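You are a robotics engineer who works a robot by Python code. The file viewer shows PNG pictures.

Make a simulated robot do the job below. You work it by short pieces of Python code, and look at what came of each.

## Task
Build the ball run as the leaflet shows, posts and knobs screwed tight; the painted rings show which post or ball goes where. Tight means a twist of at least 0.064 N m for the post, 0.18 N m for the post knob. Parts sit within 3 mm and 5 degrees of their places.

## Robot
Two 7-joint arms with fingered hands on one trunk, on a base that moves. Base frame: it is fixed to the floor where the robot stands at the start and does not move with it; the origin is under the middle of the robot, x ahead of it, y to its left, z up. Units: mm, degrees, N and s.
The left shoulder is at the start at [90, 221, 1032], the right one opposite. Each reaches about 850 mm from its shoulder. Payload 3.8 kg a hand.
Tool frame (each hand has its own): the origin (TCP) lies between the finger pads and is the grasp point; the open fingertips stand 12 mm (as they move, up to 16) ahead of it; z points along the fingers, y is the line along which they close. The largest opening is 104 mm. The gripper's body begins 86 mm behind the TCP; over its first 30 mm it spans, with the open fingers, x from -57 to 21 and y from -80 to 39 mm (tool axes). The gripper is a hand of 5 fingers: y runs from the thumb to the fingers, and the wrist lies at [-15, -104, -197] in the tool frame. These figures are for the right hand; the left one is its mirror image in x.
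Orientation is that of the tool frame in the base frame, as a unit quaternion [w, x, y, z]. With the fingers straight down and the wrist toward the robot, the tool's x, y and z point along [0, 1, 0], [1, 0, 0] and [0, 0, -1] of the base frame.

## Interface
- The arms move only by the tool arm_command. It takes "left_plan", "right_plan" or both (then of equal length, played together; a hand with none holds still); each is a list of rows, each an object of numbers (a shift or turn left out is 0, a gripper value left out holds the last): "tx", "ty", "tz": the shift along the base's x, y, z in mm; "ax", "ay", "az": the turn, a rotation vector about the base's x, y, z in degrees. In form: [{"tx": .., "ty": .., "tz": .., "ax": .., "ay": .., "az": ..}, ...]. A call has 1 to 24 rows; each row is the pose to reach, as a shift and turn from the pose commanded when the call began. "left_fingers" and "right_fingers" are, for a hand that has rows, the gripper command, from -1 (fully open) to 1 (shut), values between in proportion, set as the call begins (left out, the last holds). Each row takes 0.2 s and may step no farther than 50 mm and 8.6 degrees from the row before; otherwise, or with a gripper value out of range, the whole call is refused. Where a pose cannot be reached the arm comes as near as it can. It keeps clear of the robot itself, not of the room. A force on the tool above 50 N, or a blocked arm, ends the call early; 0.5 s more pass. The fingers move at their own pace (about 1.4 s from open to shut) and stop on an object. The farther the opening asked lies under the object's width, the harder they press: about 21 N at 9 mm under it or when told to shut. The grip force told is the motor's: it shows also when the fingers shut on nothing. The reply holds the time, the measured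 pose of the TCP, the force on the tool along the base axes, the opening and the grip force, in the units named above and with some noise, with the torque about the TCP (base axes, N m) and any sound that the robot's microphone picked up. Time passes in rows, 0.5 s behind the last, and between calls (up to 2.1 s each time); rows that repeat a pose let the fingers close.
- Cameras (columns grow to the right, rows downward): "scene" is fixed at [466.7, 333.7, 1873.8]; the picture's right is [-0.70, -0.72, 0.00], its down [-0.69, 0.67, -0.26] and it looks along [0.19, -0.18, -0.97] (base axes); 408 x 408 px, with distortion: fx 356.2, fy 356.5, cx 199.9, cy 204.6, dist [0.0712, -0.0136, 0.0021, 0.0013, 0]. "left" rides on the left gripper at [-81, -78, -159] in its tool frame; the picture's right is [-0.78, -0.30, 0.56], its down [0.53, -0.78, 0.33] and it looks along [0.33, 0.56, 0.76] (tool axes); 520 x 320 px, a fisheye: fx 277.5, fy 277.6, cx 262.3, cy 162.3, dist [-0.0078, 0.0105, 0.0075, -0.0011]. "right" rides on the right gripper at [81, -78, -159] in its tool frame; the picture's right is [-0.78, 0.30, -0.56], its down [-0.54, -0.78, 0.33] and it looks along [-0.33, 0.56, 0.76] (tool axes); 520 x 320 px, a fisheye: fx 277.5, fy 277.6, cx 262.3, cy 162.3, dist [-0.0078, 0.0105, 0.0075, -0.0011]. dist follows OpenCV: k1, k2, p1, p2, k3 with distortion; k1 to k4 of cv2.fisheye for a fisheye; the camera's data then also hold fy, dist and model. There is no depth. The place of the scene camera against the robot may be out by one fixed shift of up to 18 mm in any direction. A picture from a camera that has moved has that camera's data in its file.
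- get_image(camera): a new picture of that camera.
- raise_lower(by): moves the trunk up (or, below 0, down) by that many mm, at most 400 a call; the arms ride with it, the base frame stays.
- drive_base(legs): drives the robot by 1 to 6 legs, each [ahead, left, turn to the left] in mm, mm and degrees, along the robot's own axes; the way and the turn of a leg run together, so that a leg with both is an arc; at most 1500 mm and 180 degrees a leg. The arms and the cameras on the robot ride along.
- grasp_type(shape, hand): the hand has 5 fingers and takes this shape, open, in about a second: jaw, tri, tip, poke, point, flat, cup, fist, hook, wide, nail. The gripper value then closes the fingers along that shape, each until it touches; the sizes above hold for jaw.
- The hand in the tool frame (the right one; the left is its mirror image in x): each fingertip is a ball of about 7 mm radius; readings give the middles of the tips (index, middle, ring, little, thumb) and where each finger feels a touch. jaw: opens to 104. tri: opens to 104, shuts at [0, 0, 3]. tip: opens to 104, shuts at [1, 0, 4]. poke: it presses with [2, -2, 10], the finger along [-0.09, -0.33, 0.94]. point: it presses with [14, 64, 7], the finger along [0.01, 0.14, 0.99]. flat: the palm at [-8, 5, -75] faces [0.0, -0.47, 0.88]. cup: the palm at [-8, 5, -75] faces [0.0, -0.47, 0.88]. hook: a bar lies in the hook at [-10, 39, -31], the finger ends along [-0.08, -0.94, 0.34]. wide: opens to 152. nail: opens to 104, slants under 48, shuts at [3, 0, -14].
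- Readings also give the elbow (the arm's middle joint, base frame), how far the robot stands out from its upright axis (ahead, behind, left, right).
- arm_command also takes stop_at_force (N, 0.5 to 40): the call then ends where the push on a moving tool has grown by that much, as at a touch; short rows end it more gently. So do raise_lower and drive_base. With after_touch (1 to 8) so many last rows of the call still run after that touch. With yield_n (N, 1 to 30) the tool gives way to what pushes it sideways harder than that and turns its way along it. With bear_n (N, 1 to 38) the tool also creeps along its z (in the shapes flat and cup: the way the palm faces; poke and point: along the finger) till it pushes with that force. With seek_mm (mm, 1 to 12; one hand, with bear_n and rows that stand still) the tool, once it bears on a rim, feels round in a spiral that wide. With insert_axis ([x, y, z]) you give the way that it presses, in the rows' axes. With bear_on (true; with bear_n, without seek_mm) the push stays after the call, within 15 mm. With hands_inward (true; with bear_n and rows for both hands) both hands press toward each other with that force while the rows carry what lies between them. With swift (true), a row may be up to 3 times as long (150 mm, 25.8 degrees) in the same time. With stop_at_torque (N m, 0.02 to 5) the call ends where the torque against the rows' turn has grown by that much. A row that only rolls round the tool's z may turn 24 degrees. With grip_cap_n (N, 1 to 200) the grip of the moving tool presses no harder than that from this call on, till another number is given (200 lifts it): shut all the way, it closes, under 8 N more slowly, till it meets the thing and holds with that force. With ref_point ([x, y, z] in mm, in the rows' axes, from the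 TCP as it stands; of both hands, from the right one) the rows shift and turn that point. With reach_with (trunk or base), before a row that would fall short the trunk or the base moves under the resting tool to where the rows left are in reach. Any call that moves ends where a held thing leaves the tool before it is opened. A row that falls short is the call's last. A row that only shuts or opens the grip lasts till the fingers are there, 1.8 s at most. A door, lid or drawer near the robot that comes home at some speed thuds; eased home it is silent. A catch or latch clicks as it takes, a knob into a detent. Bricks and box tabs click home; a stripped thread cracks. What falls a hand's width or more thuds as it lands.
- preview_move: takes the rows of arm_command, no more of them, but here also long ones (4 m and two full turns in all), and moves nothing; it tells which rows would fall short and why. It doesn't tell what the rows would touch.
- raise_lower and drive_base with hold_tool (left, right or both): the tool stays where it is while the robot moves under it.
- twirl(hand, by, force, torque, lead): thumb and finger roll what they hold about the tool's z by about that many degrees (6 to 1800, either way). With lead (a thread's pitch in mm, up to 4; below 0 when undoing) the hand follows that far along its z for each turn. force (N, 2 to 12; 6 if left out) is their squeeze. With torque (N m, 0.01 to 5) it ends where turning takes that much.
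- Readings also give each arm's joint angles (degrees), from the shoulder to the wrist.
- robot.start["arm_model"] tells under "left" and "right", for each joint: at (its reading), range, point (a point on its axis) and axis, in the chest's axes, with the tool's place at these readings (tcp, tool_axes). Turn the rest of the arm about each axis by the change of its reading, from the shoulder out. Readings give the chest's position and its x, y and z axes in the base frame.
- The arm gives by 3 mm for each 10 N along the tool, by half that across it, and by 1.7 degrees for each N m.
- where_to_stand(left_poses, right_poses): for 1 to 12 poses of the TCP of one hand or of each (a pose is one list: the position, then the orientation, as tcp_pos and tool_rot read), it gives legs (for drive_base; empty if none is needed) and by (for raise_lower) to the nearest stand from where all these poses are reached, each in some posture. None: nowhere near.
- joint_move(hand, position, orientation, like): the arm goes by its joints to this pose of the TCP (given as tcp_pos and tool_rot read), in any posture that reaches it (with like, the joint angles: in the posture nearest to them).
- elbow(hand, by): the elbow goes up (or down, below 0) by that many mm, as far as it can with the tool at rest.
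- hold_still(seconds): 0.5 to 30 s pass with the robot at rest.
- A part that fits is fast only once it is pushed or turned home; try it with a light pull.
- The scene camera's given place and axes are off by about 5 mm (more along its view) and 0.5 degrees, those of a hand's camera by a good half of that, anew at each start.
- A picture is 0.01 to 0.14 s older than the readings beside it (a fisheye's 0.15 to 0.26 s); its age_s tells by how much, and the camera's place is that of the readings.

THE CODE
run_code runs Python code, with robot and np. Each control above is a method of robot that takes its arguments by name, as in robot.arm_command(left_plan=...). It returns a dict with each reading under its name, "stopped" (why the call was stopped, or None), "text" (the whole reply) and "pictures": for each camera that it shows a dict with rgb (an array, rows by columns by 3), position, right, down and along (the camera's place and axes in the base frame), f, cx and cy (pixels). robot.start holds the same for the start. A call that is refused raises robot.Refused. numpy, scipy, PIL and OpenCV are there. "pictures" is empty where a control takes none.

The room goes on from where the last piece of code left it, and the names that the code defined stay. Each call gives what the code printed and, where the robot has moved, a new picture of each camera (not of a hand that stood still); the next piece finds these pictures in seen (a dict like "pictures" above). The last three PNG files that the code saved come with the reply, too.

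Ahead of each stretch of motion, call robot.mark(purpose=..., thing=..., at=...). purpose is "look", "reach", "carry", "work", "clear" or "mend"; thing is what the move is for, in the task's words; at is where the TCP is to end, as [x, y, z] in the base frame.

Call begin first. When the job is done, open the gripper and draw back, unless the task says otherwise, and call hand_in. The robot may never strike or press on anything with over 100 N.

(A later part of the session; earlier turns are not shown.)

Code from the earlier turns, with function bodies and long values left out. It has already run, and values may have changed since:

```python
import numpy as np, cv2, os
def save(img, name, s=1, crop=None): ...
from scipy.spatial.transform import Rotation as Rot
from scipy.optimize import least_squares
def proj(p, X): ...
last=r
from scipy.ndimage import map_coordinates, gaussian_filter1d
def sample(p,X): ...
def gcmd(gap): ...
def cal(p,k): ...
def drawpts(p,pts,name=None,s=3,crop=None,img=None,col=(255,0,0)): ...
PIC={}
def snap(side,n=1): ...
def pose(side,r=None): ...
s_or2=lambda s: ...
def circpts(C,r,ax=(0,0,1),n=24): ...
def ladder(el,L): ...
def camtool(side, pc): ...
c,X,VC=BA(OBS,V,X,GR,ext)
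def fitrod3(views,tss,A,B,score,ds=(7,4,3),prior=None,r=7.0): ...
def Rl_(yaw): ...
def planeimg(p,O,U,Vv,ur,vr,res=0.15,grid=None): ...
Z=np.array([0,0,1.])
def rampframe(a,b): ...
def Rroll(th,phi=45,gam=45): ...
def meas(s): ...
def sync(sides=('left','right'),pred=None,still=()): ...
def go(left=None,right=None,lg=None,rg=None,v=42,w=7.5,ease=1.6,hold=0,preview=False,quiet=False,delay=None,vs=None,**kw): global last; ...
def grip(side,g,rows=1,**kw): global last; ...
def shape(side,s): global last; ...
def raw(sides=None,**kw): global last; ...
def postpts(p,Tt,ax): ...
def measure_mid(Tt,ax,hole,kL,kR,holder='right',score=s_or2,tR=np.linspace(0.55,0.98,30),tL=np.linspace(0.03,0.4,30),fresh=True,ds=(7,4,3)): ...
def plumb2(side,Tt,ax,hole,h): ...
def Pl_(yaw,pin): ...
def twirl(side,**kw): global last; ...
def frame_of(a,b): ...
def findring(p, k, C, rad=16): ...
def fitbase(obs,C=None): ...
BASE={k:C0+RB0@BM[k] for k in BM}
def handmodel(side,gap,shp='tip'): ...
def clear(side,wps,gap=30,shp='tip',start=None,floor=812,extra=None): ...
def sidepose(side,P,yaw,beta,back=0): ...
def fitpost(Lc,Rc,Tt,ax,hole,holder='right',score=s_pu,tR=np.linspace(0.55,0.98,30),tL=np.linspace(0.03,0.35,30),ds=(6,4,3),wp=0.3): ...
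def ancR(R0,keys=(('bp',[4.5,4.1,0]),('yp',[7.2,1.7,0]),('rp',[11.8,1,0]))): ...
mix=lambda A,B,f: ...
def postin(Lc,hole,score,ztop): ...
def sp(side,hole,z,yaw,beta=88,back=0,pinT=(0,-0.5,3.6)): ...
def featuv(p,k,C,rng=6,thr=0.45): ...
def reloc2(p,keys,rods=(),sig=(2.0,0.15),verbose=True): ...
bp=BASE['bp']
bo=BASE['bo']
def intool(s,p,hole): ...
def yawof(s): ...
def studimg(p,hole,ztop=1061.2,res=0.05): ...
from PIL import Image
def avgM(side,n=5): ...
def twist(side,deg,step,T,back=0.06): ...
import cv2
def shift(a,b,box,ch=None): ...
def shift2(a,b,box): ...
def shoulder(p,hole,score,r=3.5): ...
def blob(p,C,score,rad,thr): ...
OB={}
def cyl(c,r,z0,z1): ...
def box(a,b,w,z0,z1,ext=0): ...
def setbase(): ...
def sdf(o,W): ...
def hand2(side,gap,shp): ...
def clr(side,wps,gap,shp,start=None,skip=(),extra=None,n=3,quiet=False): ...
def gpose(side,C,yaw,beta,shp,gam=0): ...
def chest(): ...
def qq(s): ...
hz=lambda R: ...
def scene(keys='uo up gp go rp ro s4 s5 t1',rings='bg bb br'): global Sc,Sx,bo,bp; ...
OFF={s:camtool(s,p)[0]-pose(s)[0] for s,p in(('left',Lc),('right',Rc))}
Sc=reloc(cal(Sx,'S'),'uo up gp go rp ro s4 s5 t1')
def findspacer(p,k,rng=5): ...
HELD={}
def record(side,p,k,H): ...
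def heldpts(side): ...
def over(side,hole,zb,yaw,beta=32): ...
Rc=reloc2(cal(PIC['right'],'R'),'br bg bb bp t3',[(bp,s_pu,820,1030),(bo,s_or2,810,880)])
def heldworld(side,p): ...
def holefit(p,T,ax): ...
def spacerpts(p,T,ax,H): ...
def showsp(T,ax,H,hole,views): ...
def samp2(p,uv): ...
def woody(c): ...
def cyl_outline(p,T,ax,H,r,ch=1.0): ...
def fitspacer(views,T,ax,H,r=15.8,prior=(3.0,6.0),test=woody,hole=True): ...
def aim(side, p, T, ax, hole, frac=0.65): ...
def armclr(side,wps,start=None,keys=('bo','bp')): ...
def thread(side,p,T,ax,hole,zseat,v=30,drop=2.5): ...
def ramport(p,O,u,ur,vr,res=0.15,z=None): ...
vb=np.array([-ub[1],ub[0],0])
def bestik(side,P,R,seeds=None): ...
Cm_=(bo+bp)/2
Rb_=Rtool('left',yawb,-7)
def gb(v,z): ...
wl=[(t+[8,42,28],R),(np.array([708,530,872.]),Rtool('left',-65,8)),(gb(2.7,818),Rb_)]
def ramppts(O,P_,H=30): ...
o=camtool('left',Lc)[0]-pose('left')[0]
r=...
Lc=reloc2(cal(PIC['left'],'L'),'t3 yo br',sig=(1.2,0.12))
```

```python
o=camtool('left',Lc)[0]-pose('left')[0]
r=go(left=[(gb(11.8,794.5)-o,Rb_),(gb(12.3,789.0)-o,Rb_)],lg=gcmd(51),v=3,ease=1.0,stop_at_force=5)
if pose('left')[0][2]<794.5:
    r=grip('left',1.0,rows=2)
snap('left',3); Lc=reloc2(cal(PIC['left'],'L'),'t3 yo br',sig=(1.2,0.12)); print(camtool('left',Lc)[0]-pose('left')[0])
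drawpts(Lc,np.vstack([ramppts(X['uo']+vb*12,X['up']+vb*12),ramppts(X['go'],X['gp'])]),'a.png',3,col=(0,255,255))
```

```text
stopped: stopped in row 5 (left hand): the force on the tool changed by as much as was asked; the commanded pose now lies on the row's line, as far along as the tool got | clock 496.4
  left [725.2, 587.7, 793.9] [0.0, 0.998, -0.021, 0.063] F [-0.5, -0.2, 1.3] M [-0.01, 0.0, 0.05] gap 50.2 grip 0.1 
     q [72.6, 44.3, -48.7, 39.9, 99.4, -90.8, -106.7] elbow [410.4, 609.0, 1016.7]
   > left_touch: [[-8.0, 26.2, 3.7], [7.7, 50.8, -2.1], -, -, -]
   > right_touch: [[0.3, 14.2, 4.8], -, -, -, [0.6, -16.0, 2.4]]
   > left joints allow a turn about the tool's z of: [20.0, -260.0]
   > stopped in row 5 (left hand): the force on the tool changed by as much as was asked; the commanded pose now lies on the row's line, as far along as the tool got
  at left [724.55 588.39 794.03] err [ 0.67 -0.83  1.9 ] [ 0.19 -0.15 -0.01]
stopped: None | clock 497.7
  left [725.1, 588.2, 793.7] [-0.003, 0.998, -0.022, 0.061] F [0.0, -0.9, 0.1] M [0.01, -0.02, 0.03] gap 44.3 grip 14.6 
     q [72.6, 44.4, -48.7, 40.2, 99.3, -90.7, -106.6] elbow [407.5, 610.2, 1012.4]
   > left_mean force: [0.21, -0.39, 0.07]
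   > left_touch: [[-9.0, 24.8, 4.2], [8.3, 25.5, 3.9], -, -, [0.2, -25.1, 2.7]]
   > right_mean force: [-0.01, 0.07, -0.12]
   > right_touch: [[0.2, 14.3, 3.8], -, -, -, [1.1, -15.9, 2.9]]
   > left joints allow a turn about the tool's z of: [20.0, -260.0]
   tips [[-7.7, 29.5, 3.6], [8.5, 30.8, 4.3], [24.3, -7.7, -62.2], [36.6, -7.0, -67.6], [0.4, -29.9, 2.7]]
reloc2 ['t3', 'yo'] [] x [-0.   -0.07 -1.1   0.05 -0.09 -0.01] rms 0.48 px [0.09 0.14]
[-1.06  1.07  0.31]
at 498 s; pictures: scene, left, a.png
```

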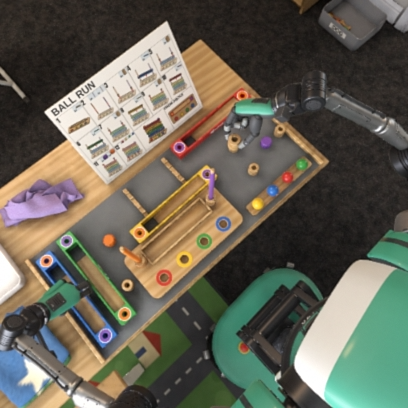

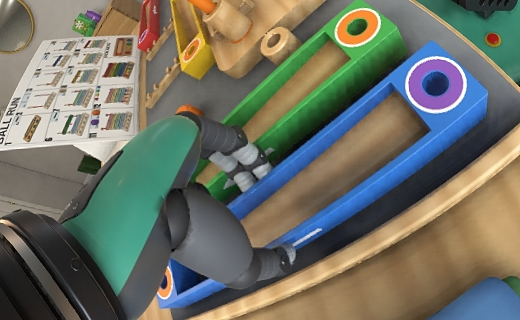

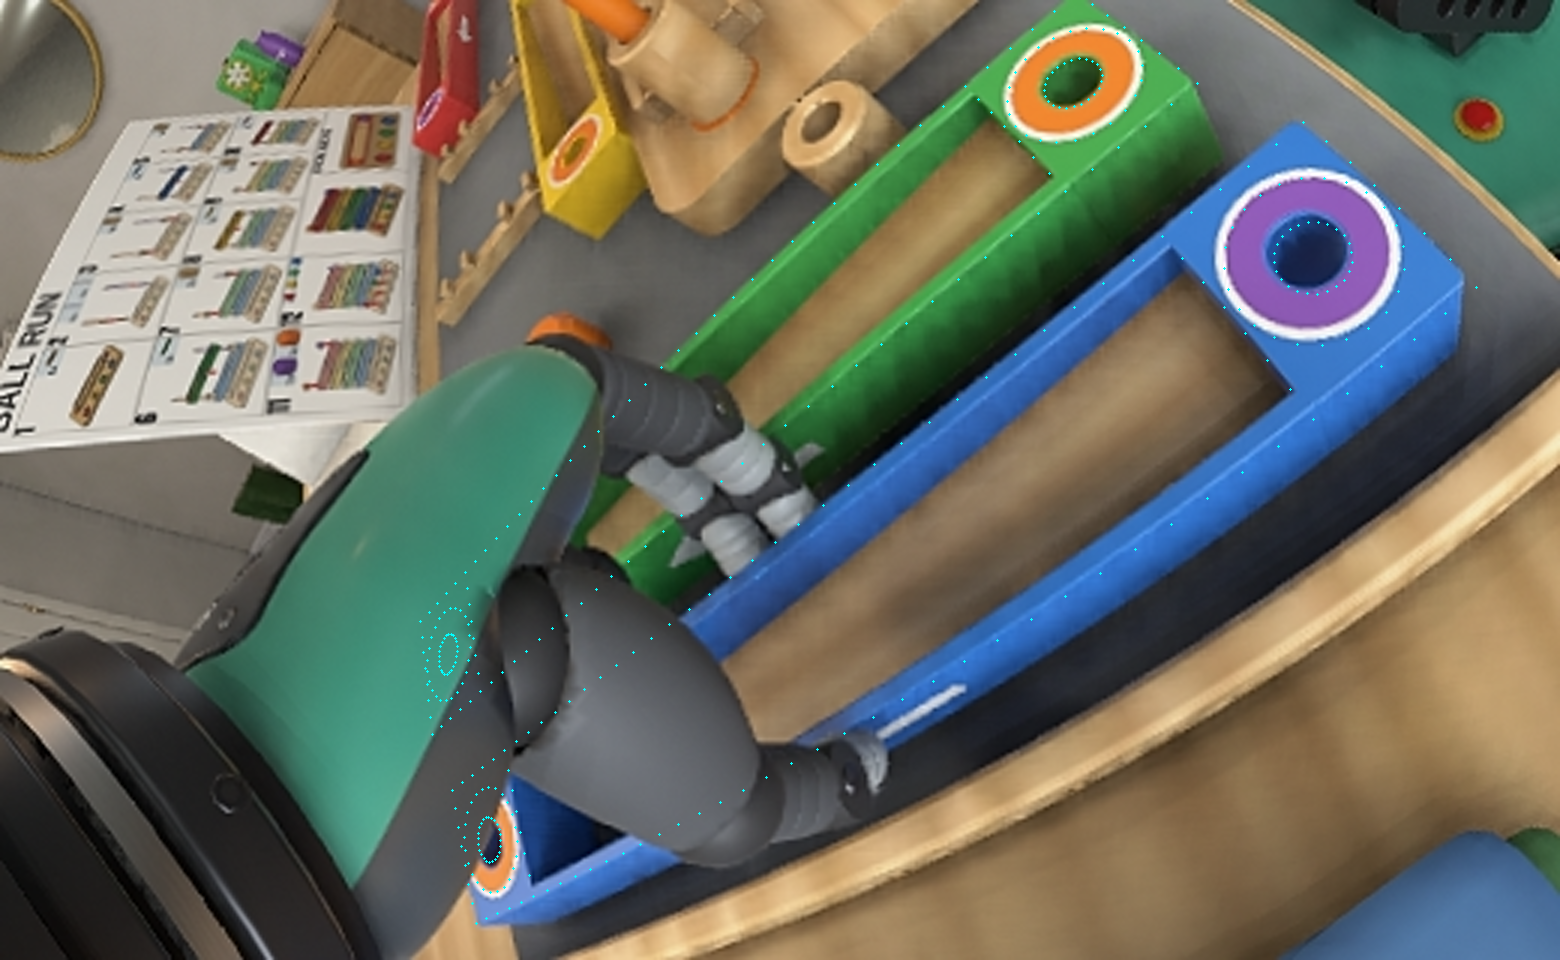

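```python
COL={'blue':lambda c:(c[...,2]-c[...,0])/(c.sum(-1)+20)*400,'green':lambda c:(c[...,1]-(c[...,0]+c[...,2])/2)/(c.sum(-1)+20)*600,
     'yellow':lambda c:((c[...,0]+c[...,1])/2-c[...,2])/(c.sum(-1)+20)*500,'red':lambda c:(c[...,0]-c[...,1])/(c.sum(-1)+20)*400}
def rframe(O,P_,n=Z):
    u=O-P_; u=u/np.linalg.norm(u); v=np.cross(n,u); v/=np.linalg.norm(v); return (O+P_)/2,np.c_[u,v,np.cross(u,v)]
def fitramp(views,C,M,col,prior=(2.0,3.0),ds=(7,4,2.5),edges=True):
    # C: middle of the top face, M columns: u (purple->orange), v, n
    C0,M0=C.copy(),M.copy(); ang=np.arange(40)*2*np.pi/40
    for d in ds:
        obs=[]
        for p in views:
            hand=p['model']=='fisheye'
            for e in (140,-140):
                rs=np.arange(17.3-d,17.3+d,0.1); D=np.c_[np.cos(ang),np.sin(ang),0*ang]; L=np.array([e,0,0])+D[:,None]*rs[None,:,None]
                w=sample(p,C+L@M.T); ok=np.isfinite(w).all((1,2)); w=np.nan_to_num(w).min(-1); w=gaussian_filter1d(w,3,axis=1); k=w.argmax(1); con=w.max(1)-np.maximum(w[:,0],w[:,-1])
                ok&=(con>(14 if d>3 else 7))&(w.max(1)>105)
                if ok.sum()>=8:
                    Q=C+L[np.arange(len(k)),k][ok]@M.T-p['position']; obs.append((p,'r',e,Q/np.linalg.norm(Q,axis=1)[:,None]))
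            if hand and edges:
                sgn=-np.sign((p['position']-C)@M[:,1])
                for v0 in (25*sgn,-20*sgn):
                    us=np.linspace(-115,115,40) if abs(v0)<22 else np.linspace(-155,155,50); ss=np.arange(-min(d,4),min(d,4)+1,0.1)
                    L=np.stack(np.broadcast_arrays(us[:,None],v0+sgn*ss[None,:],0.0),-1); f=COL[col](sample(p,C+L@M.T)); ok=np.isfinite(f).all(1); f=np.nan_to_num(f)
                    g=-np.gradient(gaussian_filter1d(f,3,axis=1),axis=1); k=g.argmax(1); ok&=(f.max(1)-f[:,-5:].mean(1)>30)&(k>2)&(k<len(ss)-3)&(f.max(1)>60)
                    if ok.sum()>=6:
                        Q=C+L[np.arange(len(k)),k][ok]@M.T-p['position']; obs.append((p,'e',v0,Q/np.linalg.norm(Q,axis=1)[:,None]))
        def unp(x): return C+x[:3],Rot.from_rotvec(np.radians(x[3:6])).as_matrix()@M
        def res(x):
            c,m=unp(x); o=[]
            for p,kind,a,Q in obs:
                o_=m.T@(p['position']-c); q=Q@m; L=o_+q*(-o_[2]/q[:,2])[:,None]; dist=np.linalg.norm(L-o_,axis=1); sig=0.35*dist/p['f']/np.sqrt(np.abs(q[:,2]))
                o.append(((np.hypot(L[:,0]-a,L[:,1])-17.3) if kind=='r' else (L[:,1]-a)*0.5)/sig)
            e=np.concatenate(o); e=np.sign(e)*np.sqrt(2*np.log1p(e*e/2))
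            return np.r_[e,(c-C0)/prior[0],np.degrees(Rot.from_matrix(m@M0.T).as_rotvec())/prior[1]]
        s=least_squares(res,np.zeros(6)); C,M=unp(s.x)
    print('ramp O',C+140*M[:,0],'P',C-140*M[:,0],'pitch',np.degrees(M[2,0]).round(2),'roll',np.degrees(M[2,1]).round(2),[(o[0]['model'][0],o[1],int(o[2]),len(o[3])) for o in obs],'rms',np.sqrt((s.fun**2).mean()).round(2))
    return C,M
def ramppts2(C,M):
    L=[[a,b,0] for a in np.linspace(-160,160,41) for b in(-25,25)]+[[a,b,0] for a in(-160,-120,120,160) for b in np.linspace(-25,25,8)]+[[a,b,-30] for a in np.linspace(-160,160,21) for b in(-25,25)]
    return np.vstack([C+np.array(L,float)@M.T]+[circpts(C+e*M[:,0],r,M[:,2]) for e in(140,-140) for r in(7.75,17.3)])
C,M=rframe(X['uo']+vb*12,X['up']+vb*12); scene('gp go rp ro s5 t3',rings=None)
C,M=fitramp([Lc,Sc],C,M,'blue')
def holdramp(side,p,C,M,col):
    t,R=camtool(side,p); HELD[side]=dict(k=col,C=R.T@(C-t),M=R.T@M); OB.pop(col,None); print('in tool',HELD[side]['C'],np.degrees(Rot.from_matrix(HELD[side]['M']).as_euler('xyz')))
def rampworld(side,p):
    t,R=camtool(side,p); return t+R@HELD[side]['C'],R@HELD[side]['M']
holdramp('left',Lc,C,M,'blue')
robot.mark(purpose='carry',thing='blue ramp',at=[float(Cm_[0]),float(Cm_[1]),860.])
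t,R=pose('left'); r=go(left=[(t+[0,1,45],R)],v=14,hold=1)
snap('left',3); Lc=reloc2(cal(PIC['left'],'L'),'t3 yo br go',sig=(1.2,0.12)); scene('gp go rp ro s5 t3',rings=None)
C,M=fitramp([Lc,Sc],*rampworld('left',Lc),'blue'); holdramp('left',Lc,C,M,'blue'); drawpts(Lc,ramppts2(C,M),'a.png',3,col=(0,255,255))
```

```text
ramp O [868.24 585.18 795.79] P [588.37 593.58 796.06] pitch -0.06 roll -1.15 [('f', 'r', 140, 22), ('f', 'r', -140, 40), ('f', 'e', -25, 30), ('f', 'e', 20, 30), ('r', 'r', 140, 40), ('r', 'r', -140, 40)] rms 0.59
in tool [ 5.02 -0.08 -1.06] [178.56  -7.12  -0.71]
stopped: None | clock 499.0
  left [724.8, 589.1, 839.2] [-0.003, 0.998, -0.022, 0.062] F [-0.4, -0.4, -1.7] M [0.01, -0.01, -0.03] gap 44.2 grip 14.1 
     q [75.0, 46.8, -47.3, 44.8, 99.1, -94.2, -102.0] elbow [402.9, 619.1, 1027.1]
   > left_touch: [[-9.1, 25.4, 4.3], [8.7, 24.9, 3.9], -, -, [0.1, -24.7, 3.0]]
   > right_touch: [[0.3, 13.7, 4.0], -, -, -, [1.0, -16.2, 2.6]]
   > left joints allow a turn about the tool's z of: [20.0, -260.0]
  at left [724.31 589.62 838.58] err [-0.21  0.17 -0.36] [ 0.17  0.04 -0.03]
reloc2 ['t3', 'yo', 'go'] [] x [ 0.94  1.3  -0.44  0.12 -0.02  0.18] rms 0.86 px [0.14 0.16 0.28]
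ramp O [868.1  586.81 841.76] P [588.3  595.68 836.02] pitch 1.17 roll -0.66 [('f', 'r', 140, 20), ('f', 'r', -140, 40), ('f', 'e', -25, 29), ('f', 'e', 20, 29), ('r', 'r', 140, 39), ('r', 'r', -140, 39)] rms 0.58
in tool [ 4.73 -0.14 -1.01] [179.02  -5.91  -0.79]
at 499 s; pictures: scene, left, a.png
```

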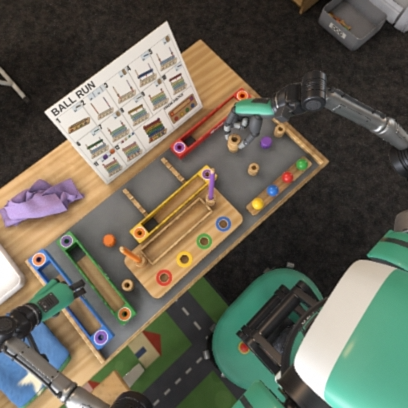

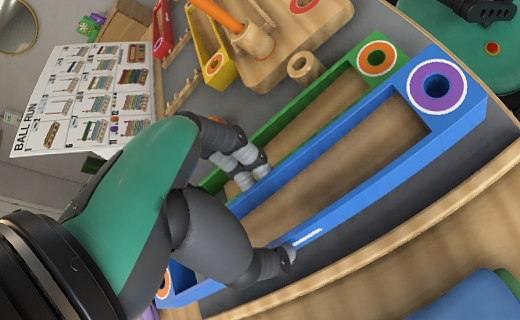

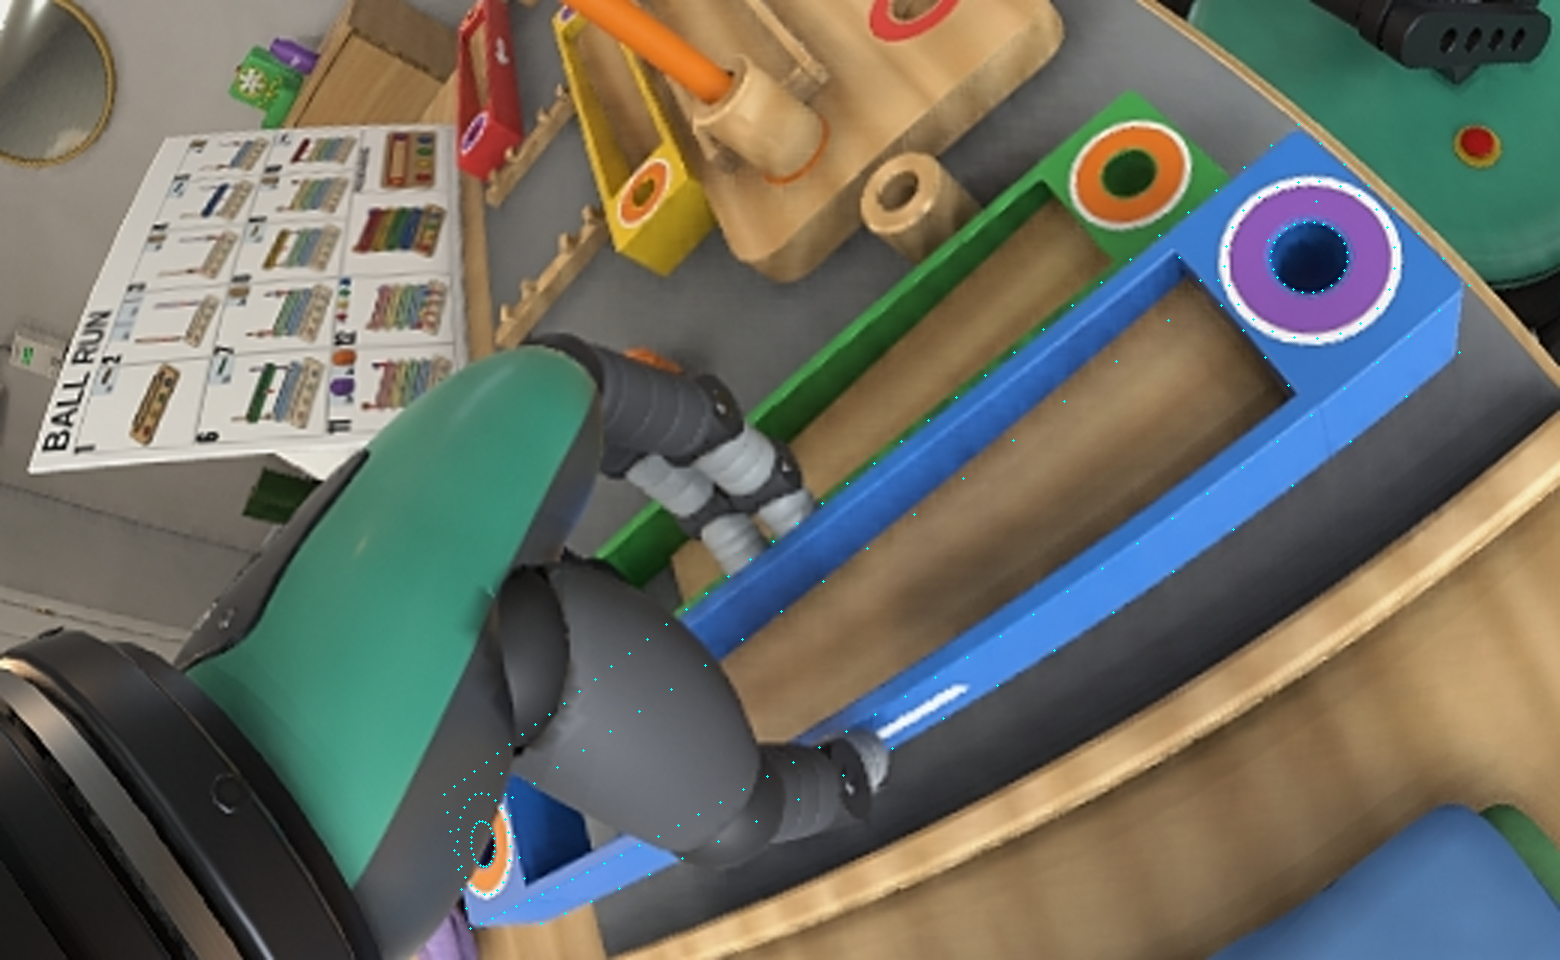

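```python
def rampover(side,zb,off=np.zeros(3)):
    h=HELD[side]; C,M=rframe(np.r_[bo[:2],zb+30],np.r_[bp[:2],zb+30]); R=M@h['M'].T; return C-R@h['C']-off,R
def rampspheres(side):
    h=HELD[side]; return np.array([np.r_[h['C']+h['M']@[a,b,-15],16] for a in np.linspace(-148,148,13) for b in(-11,11)])
t,R=pose('left'); HL=rampover('left',1070,np.array([0.6,0.6,-1.0]))
rot=lambda f: mix(R,HL[1],f)
wl=[(t+[0,0,70],rot(0.05)),(np.array([715,565,1060.]),rot(0.5)),(np.array([700,480,1122.]),rot(0.75)),(HL[0]+[4,45,22],rot(1.0)),HL]
clr('left',wl[:-1],44,'tri',extra=rampspheres('left'),n=4); armclr('left',wl)
r=go(left=wl+[rampover('left',832)],preview=True)
```

```text
left bo 13 @0.62 [-119, 13, 1] | green 30 @0.00 [-144, 13, -2] | rimL 33 @0.00 [-144, -9, -1] | bp 40 @1.00 [-144, -9, -1]
left forearm 207 bo 1.0 joint margin 17 ik err 0.0
24 rows; every row is in reach
at 499 s; pictures: scene
```

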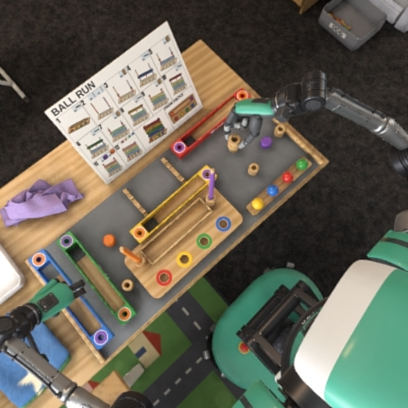

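```python
wl=[(t+[0,0,70],rot(0.05)),(np.array([715,568,1085.]),rot(0.5)),(np.array([700,485,1130.]),rot(0.75)),(HL[0]+[4,45,22],rot(1.0)),HL]
o=clr('left',wl[:-1],44,'tri',extra=rampspheres('left'),n=3)
def measramp(side,col,kL,kR,kS,rods=True):
    global Lc,Rc
    snap('left',3); snap('right',3); scene(kS,rings=None)
    Lc=reloc2(cal(PIC['left'],'L'),kL,sig=(1.2,0.12)); Rc=reloc2(cal(PIC['right'],'R'),kR,sig=(1.2,0.12))
    p=Lc if side=='left' else Rc
    C,M=fitramp([Lc,Rc,Sc],*rampworld(side,p),col,prior=(1.5,3)); holdramp(side,p,C,M,col); off=camtool(side,p)[0]-pose(side)[0]
    print('off',off,'| hole bottoms - posts: O',(C+140*M[:,0]-30*M[:,2]-bo).round(1),'P',(C-140*M[:,0]-30*M[:,2]-bp).round(1))
    ims=[]
    for q in (Lc,Rc):
        im=np.array(Image.fromarray(q['rgb']).resize((1300,800),Image.BICUBIC))
        for u in (proj(q,np.vstack([ramppts2(C,M),postpts(q,bp+[0,0,274],Z),postpts(q,bo+[0,0,274],Z)]))+0.5)*2.5: cv2.circle(im,(int(u[0]),int(u[1])),1,(0,255,255),-1)
        ims.append(im)
    Image.fromarray(ims[0]).save('a.png'); Image.fromarray(ims[1]).save('b.png')
    return C,M,off
if o[0][0]>15:
    r=go(left=wl,v=36,w=6.5,hold=2)
    C,M,off=measramp('left','blue','rp ro s2 s3 s5 bb bg yp','br bg bb by t3','gp go rp ro s5 t3')
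```

```text
left bo 26 @0.61 [-119, 13, 1] | green 30 @0.00 [-144, 13, -2] | rimL 33 @0.00 [-144, -9, -1]
stopped: None | clock 504.4
  left [667.7, 240.8, 1098.5] [-0.04, 0.723, 0.689, 0.029] F [-0.6, 0.4, -1.1] M [0.03, 0.0, 0.0] gap 43.7 grip 15.0 
     q [109.4, 27.3, -67.9, 98.8, 65.8, -103.5, 58.7] elbow [470.0, 535.7, 1158.5]
   > left_mean force: [-0.11, 0.15, -1.69]
   > left_touch: [[-8.1, 24.6, 3.6], [8.4, 24.4, 3.9], -, -, [0.0, -24.9, 3.3]]
   > right_mean force: [-0.08, -0.04, -0.2]
   > right_touch: [[0.2, 13.0, 4.1], -, -, -, [-0.1, -16.3, 3.2]]
   > left joints allow a turn about the tool's z of: [130.0, -100.0]
  at left [ 667.06  241.68 1098.73] err [-0.2  -0.22 -0.78] [-0.15 -0.02 -0.1 ]
reloc2 ['ro', 's3', 'bb', 'bg'] [] x [ 0.3  -2.19  0.44  0.1  -0.02 -0.1 ] rms 0.64 px [0.09 0.1  0.09 0.02]
reloc2 ['br', 'bg', 'bb', 'by', 't3'] [] x [-0.47 -0.63  0.39  0.02 -0.01 -0.01] rms 0.56 px [0.1  0.05 0.11 0.36 0.18]
ramp O [ 672.56  385.3  1098.74] P [ 665.11  105.4  1099.25] pitch -0.1 roll 0.37 [('f', 'r', 140, 20), ('f', 'r', -140, 40), ('f', 'e', -25, 29), ('f', 'e', 20, 30), ('f', 'r', -140, 40), ('f', 'e', -25, 34), ('f', 'e', 20, 12), ('r', 'r', 140, 32), ('r', 'r', -140, 26)] rms 0.96
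in tool [ 5.09  0.19 -0.8 ] [179.61  -5.67  -1.15]
off [ 1.33 -1.29 -1.02] | hole bottoms - posts: O [  0.3  -1.8 281.5] P [  1.1  -1.8 282. ]
at 504 s; pictures: scene, left, a.png, b.png
```

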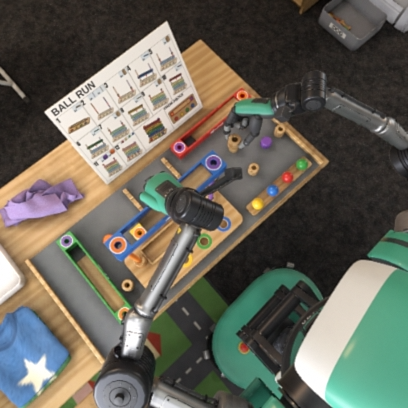

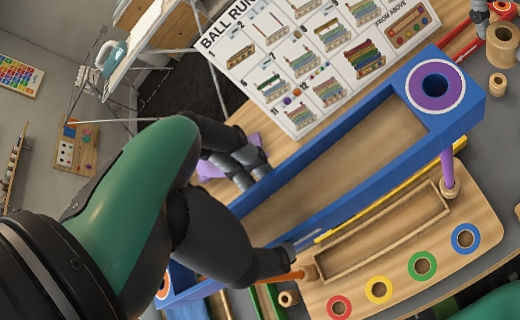

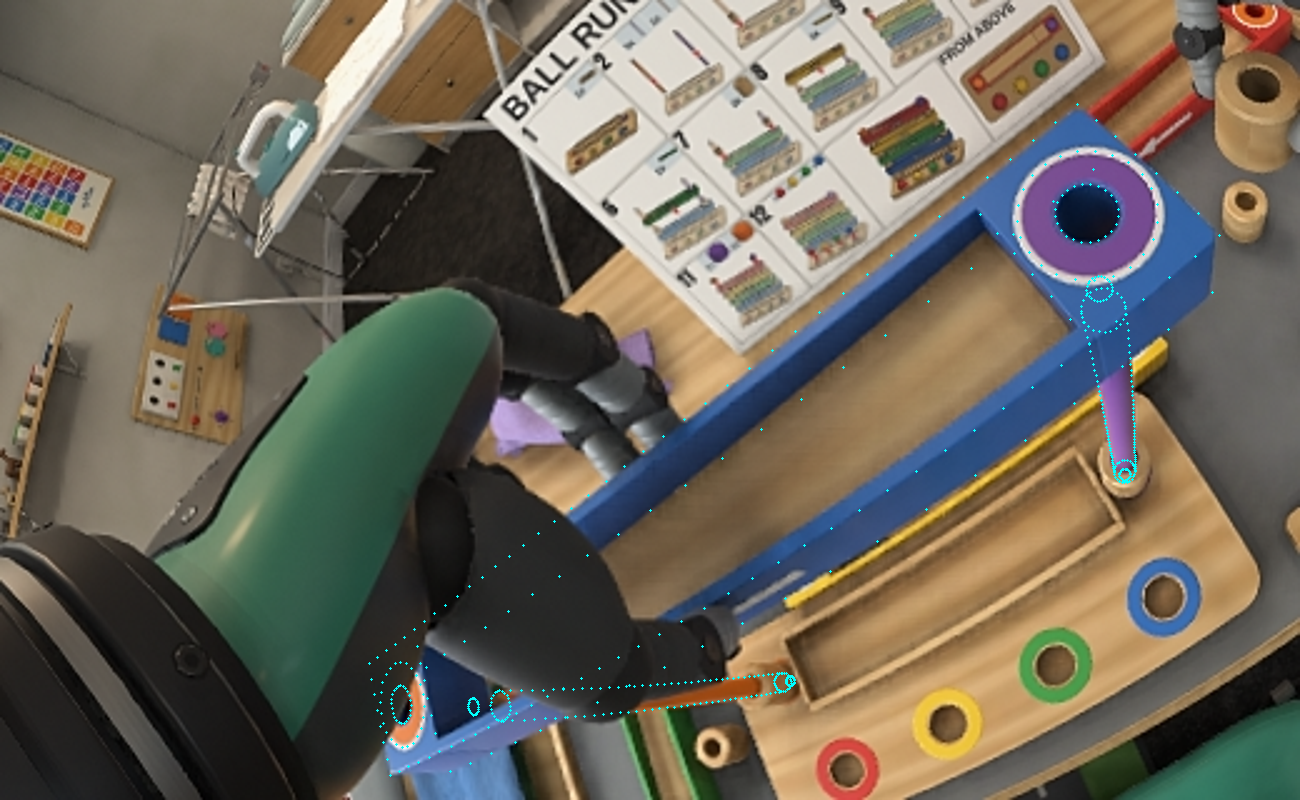

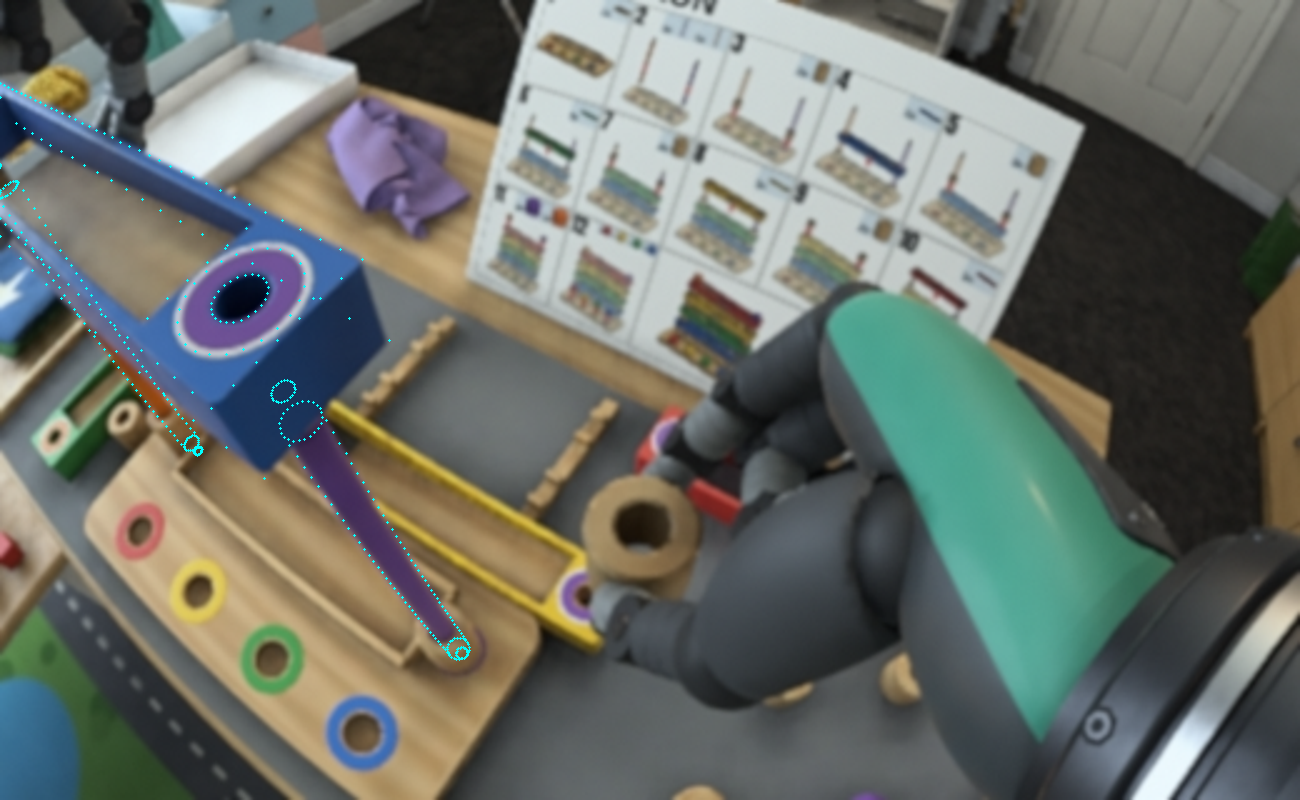

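```python
def rampentry(side,off,zend=1026):
    r=go(**{side:[rampover(side,1063,off),rampover(side,zend,off)]},v=4.5,ease=1.0,stop_at_force=3); return r
r=rampentry('left',off)
C,M,off=measramp('left','blue','rp ro s2 s3 s5 bb bg by br','br bg bb by t3','gp go rp ro s5 t3')
```

```text
stopped: None | clock 506.9
  left [666.0, 243.1, 1056.0] [-0.036, 0.724, 0.689, 0.03] F [-0.5, 0.3, -1.6] M [0.02, 0.03, 0.02] gap 43.0 grip 15.3 
     q [104.7, 30.0, -69.7, 104.0, 62.5, -100.7, 61.4] elbow [467.4, 546.6, 1132.3]
   > left_touch: [[-7.9, 25.0, 3.7], [8.9, 24.5, 4.0], -, -, [0.4, -25.2, 2.9]]
   > right_touch: [[0.4, 14.9, 4.2], -, -, -, [1.1, -16.2, 3.8]]
   > left joints allow a turn about the tool's z of: [140.0, -110.0]
  at left [ 666.29  243.26 1056.14] err [ 0.13 -0.17  0.42] [-0.16  0.05  0.06]
reloc2 ['s3', 'bb', 'bg', 'by', 'br'] [] x [-1.01 -0.65 -0.67  0.04 -0.02 -0.01] rms 0.65 px [0.07 0.1  0.1  0.38 0.14]
reloc2 ['br', 'bg', 'bb', 'by', 't3'] [] x [-0.54 -0.63  0.46  0.02 -0.01 -0.01] rms 0.52 px [0.08 0.05 0.09 0.32 0.18]
ramp O [ 672.75  388.59 1057.07] P [ 662.66  108.82 1062.19] pitch -1.05 roll -0.46 [('f', 'r', 140, 20), ('f', 'r', -140, 40), ('f', 'e', -25, 29), ('f', 'e', 20, 30), ('f', 'r', -140, 40), ('f', 'e', -25, 38), ('f', 'e', 20, 16), ('r', 'r', 140, 40), ('r', 'r', -140, 40)] rms 0.85
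in tool [ 5.69  0.14 -0.75] [179.07  -6.39  -0.51]
off [ 1.01 -0.13  2.21] | hole bottoms - posts: O [  0.9   1.  239.8] P [ -0.9   1.1 244.9]
at 507 s; pictures: scene, left, a.png, b.png
```

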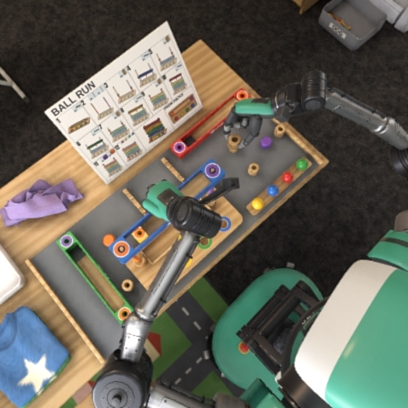

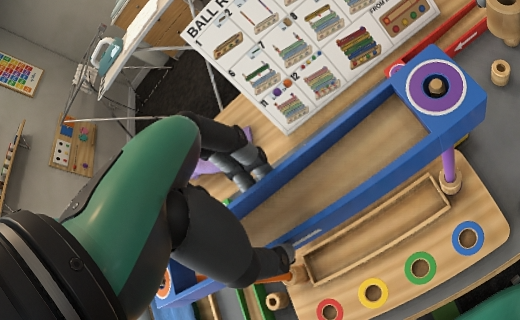

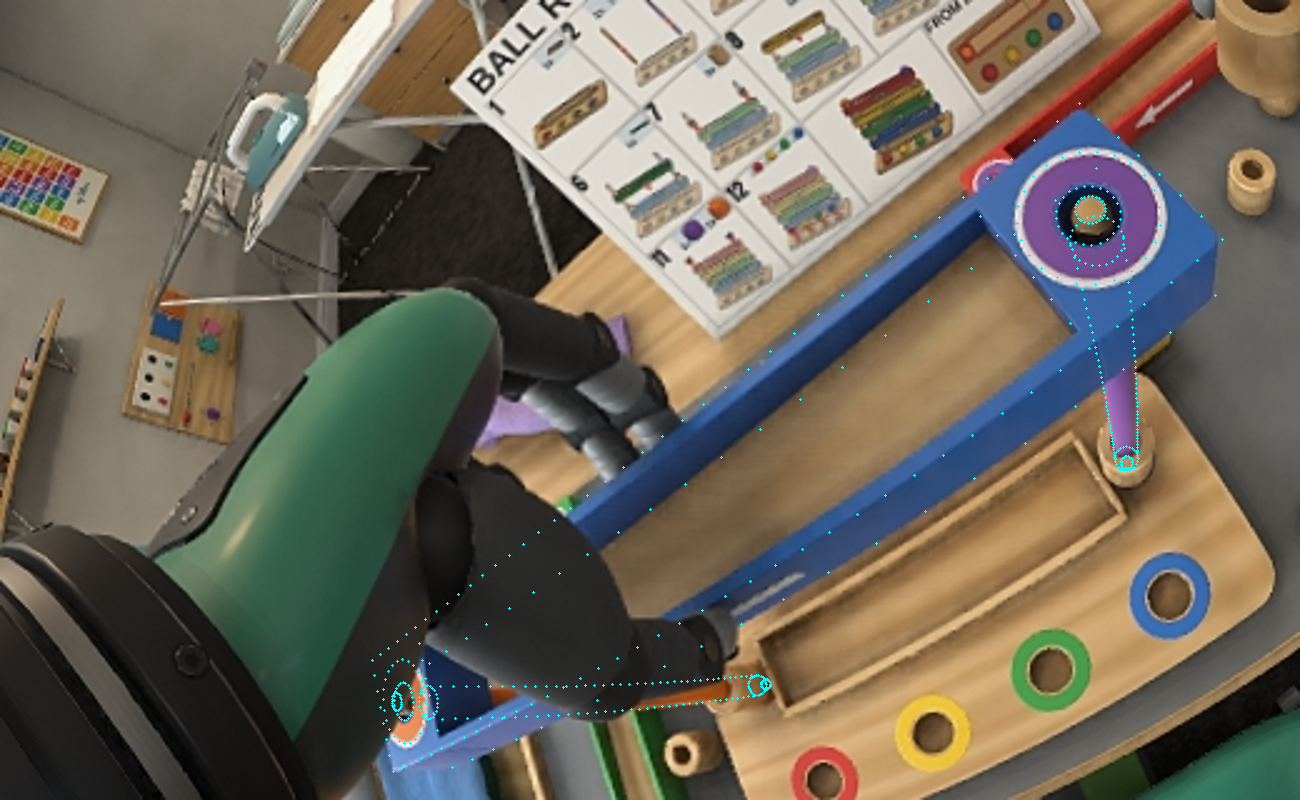

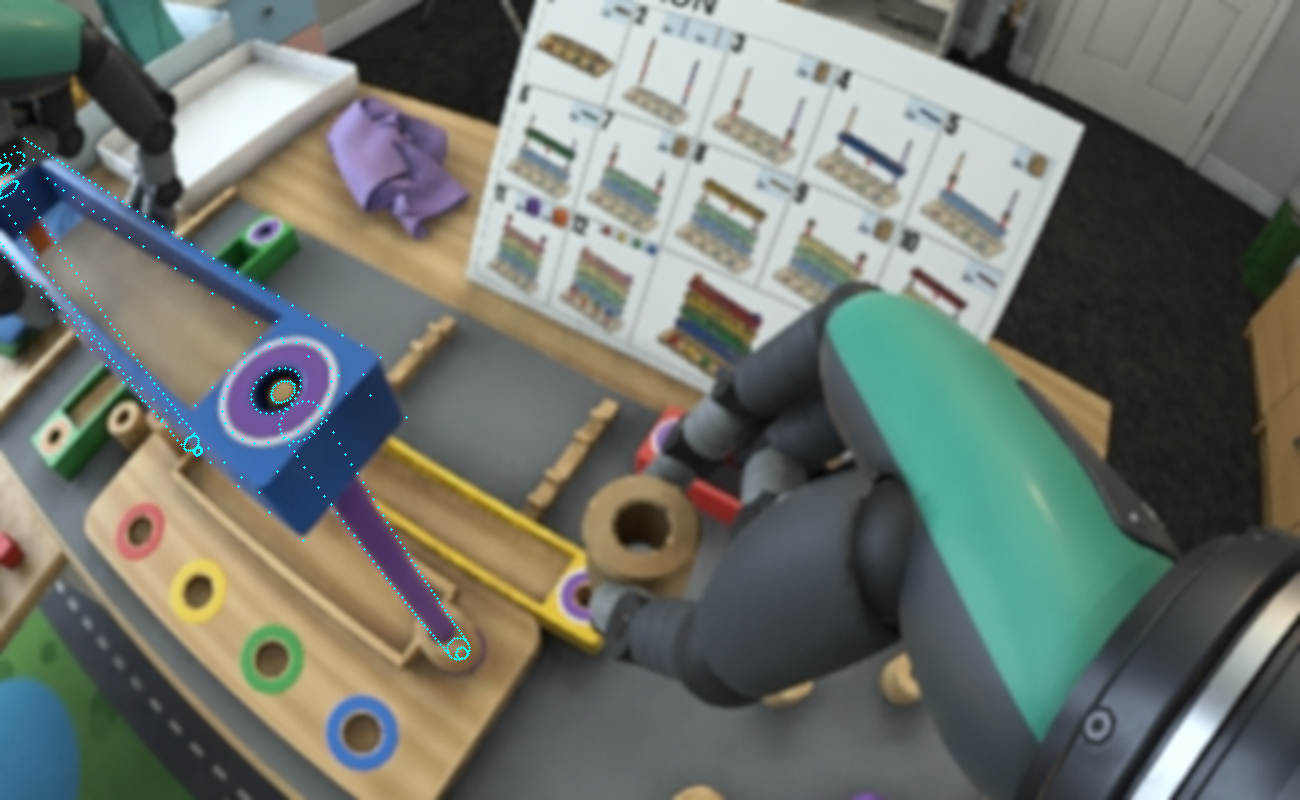

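```python
off2=np.array([off[0],off[1]+0.3,0.5]); t,R=pose('left')
D1=rampover('left',1000,off2); D2=rampover('left',832.5,off2)
HR=over('right',bp,1070,0); tr,Rr0=pose('right')
wr=[(np.array([680,35,1095.]),mix(Rr0,HR[1],0.5)),(HR[0]+[2,-25,12],HR[1]),(HR[0]+[0,0.8,1],HR[1])]
clr('right',wr[:-1],25,'tip',extra=heldpts('right'))
r=go(left=[D1,D2],right=wr,vs={'left':(25,5),'right':(30,7)},delay={'right':4},hold=2)
OB['blue']=box(bo,bp,50,831.3,861,20)
snap('left',3); snap('right',3); save(PIC['left']['rgb'],'l.png',s=2); save(PIC['right']['rgb'],'r.png',s=2)
```

```text
right bp 22 @1.00 [-3, -1, 8] | sp1 197 @0.00 [-3, -1, 8] | yellow 216 @0.00 [-3, -1, 8]
stopped: None | clock 510.3
  left [665.3, 241.9, 862.9] [-0.043, 0.718, 0.693, 0.039] F [-4.5, -2.1, 2.4] M [0.21, -0.29, 0.28] gap 32.3 grip 15.0 
     q [89.2, 32.9, -85.4, 109.6, 43.7, -86.5, 72.4] elbow [458.7, 559.5, 1053.1]
  right [665.5, 107.0, 1093.1] [-0.192, 0.678, 0.682, 0.197] F [-0.2, 0.4, -0.6] M [-0.01, -0.02, 0.01] gap 25.1 grip 7.9 
     q [85.2, 48.7, -45.7, 113.3, 73.4, -80.2, 67.8] elbow [413.8, -219.9, 1066.5]
   > left_mean force: [-4.97, -1.47, 2.56]
   > left_touch: [[-9.9, 28.0, -15.5], [8.6, 29.0, -12.7], [29.1, 24.5, -41.1], -, [0.0, -21.9, -17.4]]
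   > right_mean force: [0.04, 0.18, -0.37]
   > right_touch: [[0.3, 13.8, 4.1], -, -, -, [1.0, -15.9, 3.3]]
   > left joints allow a turn about the tool's z of: [210.0, -70.0]
   > right joints allow a turn about the tool's z of: [150.0, -160.0]
  at left [665.83 241.2  861.12] err [-0.73 -0.17  0.5 ] [ 0.11 -0.26  0.1 ]
  at right [ 665.34  106.53 1093.05] err [ 0.23  0.54 -0.07] [-0.15 -0.08  0.1 ]
at 510 s; pictures: scene, right, left, l.png, r.png
```

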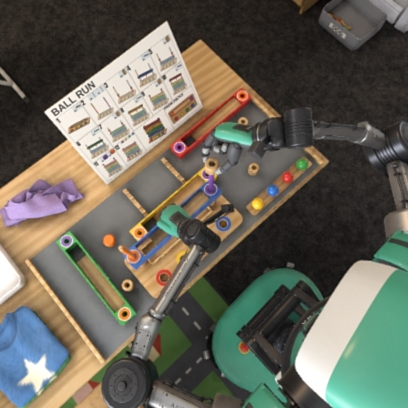

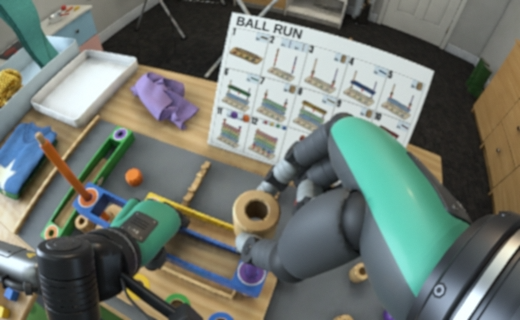

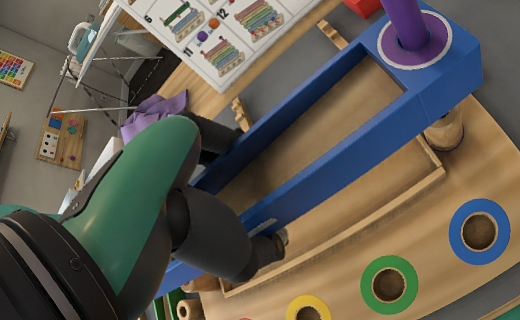

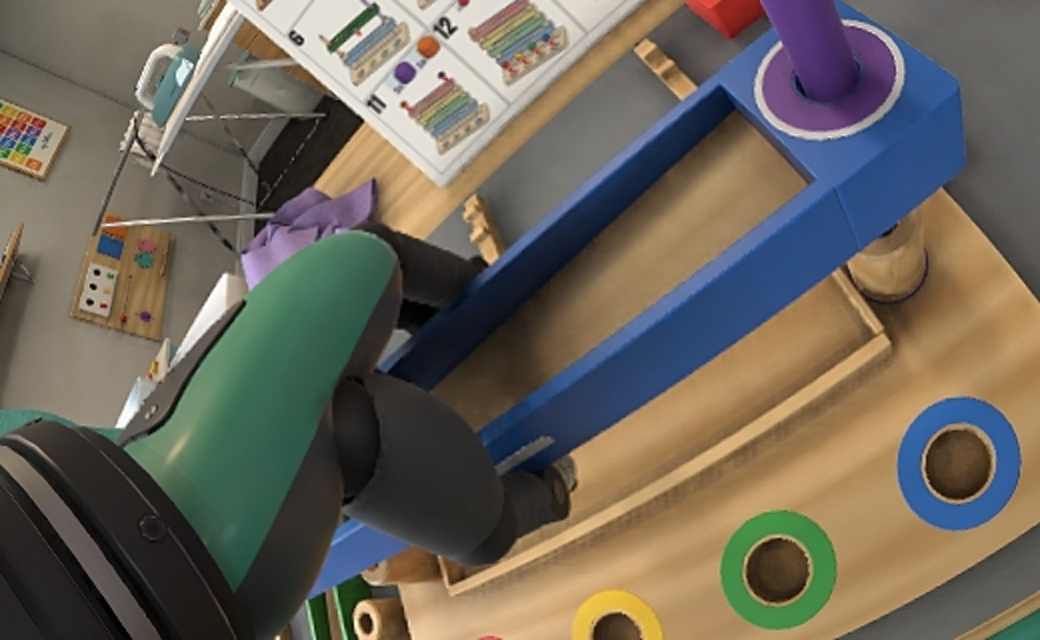

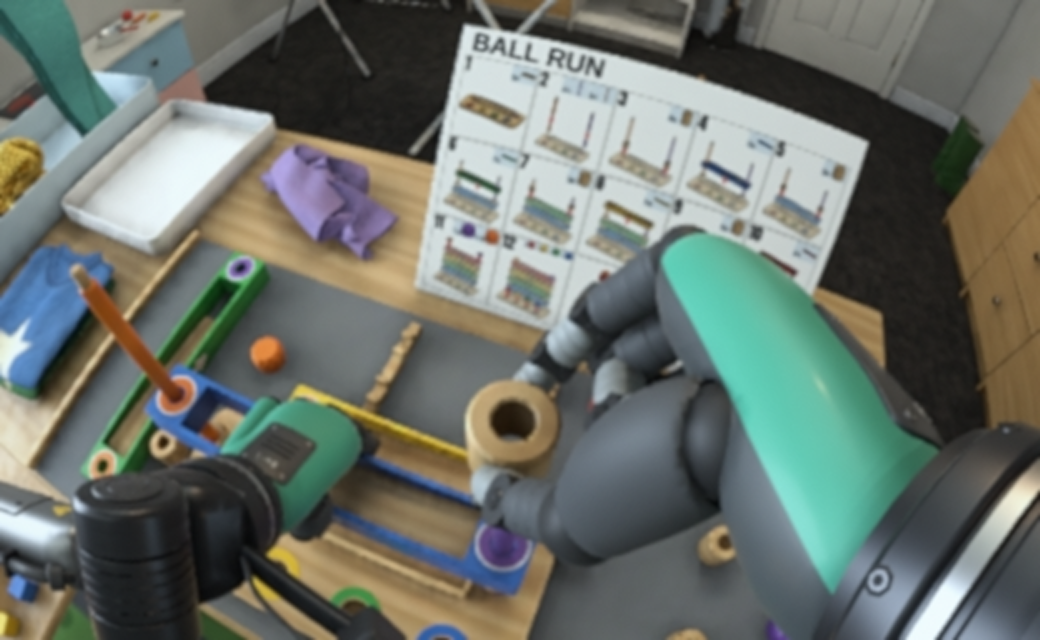

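```python
scene('gp go rp ro s5 t3',rings=None)
for k in('bb','br'): print(k,findring(Sc,k,BASE[k])['C']-BASE[k])
Lc=reloc2(cal(PIC['left'],'L'),'bb bg by t3',sig=(1.5,0.15)); Rc=reloc2(cal(PIC['right'],'R'),'gp go t3 s2',[(bo,s_or2,920,1040)],sig=(1.5,0.15))
print(camtool('left',Lc)[0]-pose('left')[0],camtool('right',Rc)[0]-pose('right')[0])
best=None
for z in (895,901):
  for dz in (-6,0,6):
    C,M=rframe(np.r_[bo[:2],z+dz],np.r_[bp[:2],z-dz]); C,M=fitramp([Lc,Rc,Sc],C,M,'blue',prior=(5,4),ds=(9,5,3))
drawpts(Lc,np.vstack([ramppts2(C,M),postpts(Lc,bp+[0,0,274],Z),circpts(BASE['bb'],22.7),circpts(BASE['bg'],22.7)]),'a.png',3,col=(0,255,255))
drawpts(Rc,np.vstack([ramppts2(C,M),postpts(Rc,bo+[0,0,274],Z)]),'b.png',4,(20,110,320,320),col=(0,255,255))
print(last['left_fingertips'])
```

```text
bb [0.23 0.25 0.  ]
br [0.6  0.92 0.  ]
reloc2 ['bb', 'bg', 'by', 't3'] [] x [ 0.85 -0.39 -0.26 -0.1  -0.25  0.03] rms 1.05 px [0.22 0.12 0.49 0.28]
reloc2 ['gp', 'go', 't3'] [58] x [-3.78  3.34 -1.46  0.31  0.25  0.    0.19] rms 1.02 px [0.16 0.47 0.56]
[-1.13 -0.95 -0.05] [-3.1   2.59 -0.62]
ramp O [676.4  388.22 900.62] P [663.14 108.61 906.88] pitch -1.28 roll 5.83 [('f', 'r', -140, 35), ('f', 'e', -25, 23), ('f', 'e', 20, 21), ('f', 'r', -140, 27), ('f', 'e', -25, 26), ('f', 'e', 20, 20), ('r', 'r', 140, 33), ('r', 'r', -140, 16)] rms 1.06
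ramp O [677.32 388.17 896.92] P [663.05 108.7  906.74] pitch -2.01 roll 7.44 [('f', 'r', -140, 32), ('f', 'e', -25, 23), ('f', 'e', 20, 19), ('f', 'r', -140, 27), ('f', 'e', -25, 26), ('f', 'e', 20, 18), ('r', 'r', 140, 34), ('r', 'r', -140, 14)] rms 1.08
ramp O [673.27 388.26 907.61] P [663.21 108.44 906.76] pitch 0.17 roll 5.4 [('f', 'r', -140, 35), ('f', 'e', -25, 14), ('f', 'e', 20, 19), ('f', 'r', 140, 35), ('f', 'r', -140, 27), ('f', 'e', -25, 27), ('f', 'e', 20, 22), ('r', 'r', 140, 28), ('r', 'r', -140, 15)] rms 0.85
ramp O [673.25 388.24 907.63] P [663.21 108.42 906.76] pitch 0.18 roll 5.42 [('f', 'r', -140, 35), ('f', 'e', -25, 14), ('f', 'e', 20, 19), ('f', 'r', 140, 35), ('f', 'r', -140, 27), ('f', 'e', -25, 27), ('f', 'e', 20, 22), ('r', 'r', 140, 28), ('r', 'r', -140, 15)] rms 0.84
ramp O [673.27 388.25 907.62] P [663.23 108.43 906.71] pitch 0.19 roll 5.38 [('f', 'r', -140, 35), ('f', 'e', -25, 14), ('f', 'e', 20, 19), ('f', 'r', 140, 35), ('f', 'r', -140, 27), ('f', 'e', -25, 27), ('f', 'e', 20, 22), ('r', 'r', 140, 30), ('r', 'r', -140, 15)] rms 0.85
ramp O [673.42 388.56 906.79] P [663.37 108.76 904.25] pitch 0.52 roll 10.11 [('f', 'r', -140, 27), ('f', 'e', -25, 19), ('f', 'e', 20, 18), ('f', 'r', 140, 34), ('f', 'r', -140, 27), ('f', 'e', -25, 27), ('f', 'e', 20, 22), ('r', 'r', 140, 27), ('r', 'r', -140, 13)] rms 1.14
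[[-9.6, 23.6, 4.0], [9.4, 16.7, 2.1], [25.8, -4.8, -67.2], [36.1, -5.5, -70.5], [0.2, -17.0, 1.2]]
at 510 s; pictures: a.png, b.png
```

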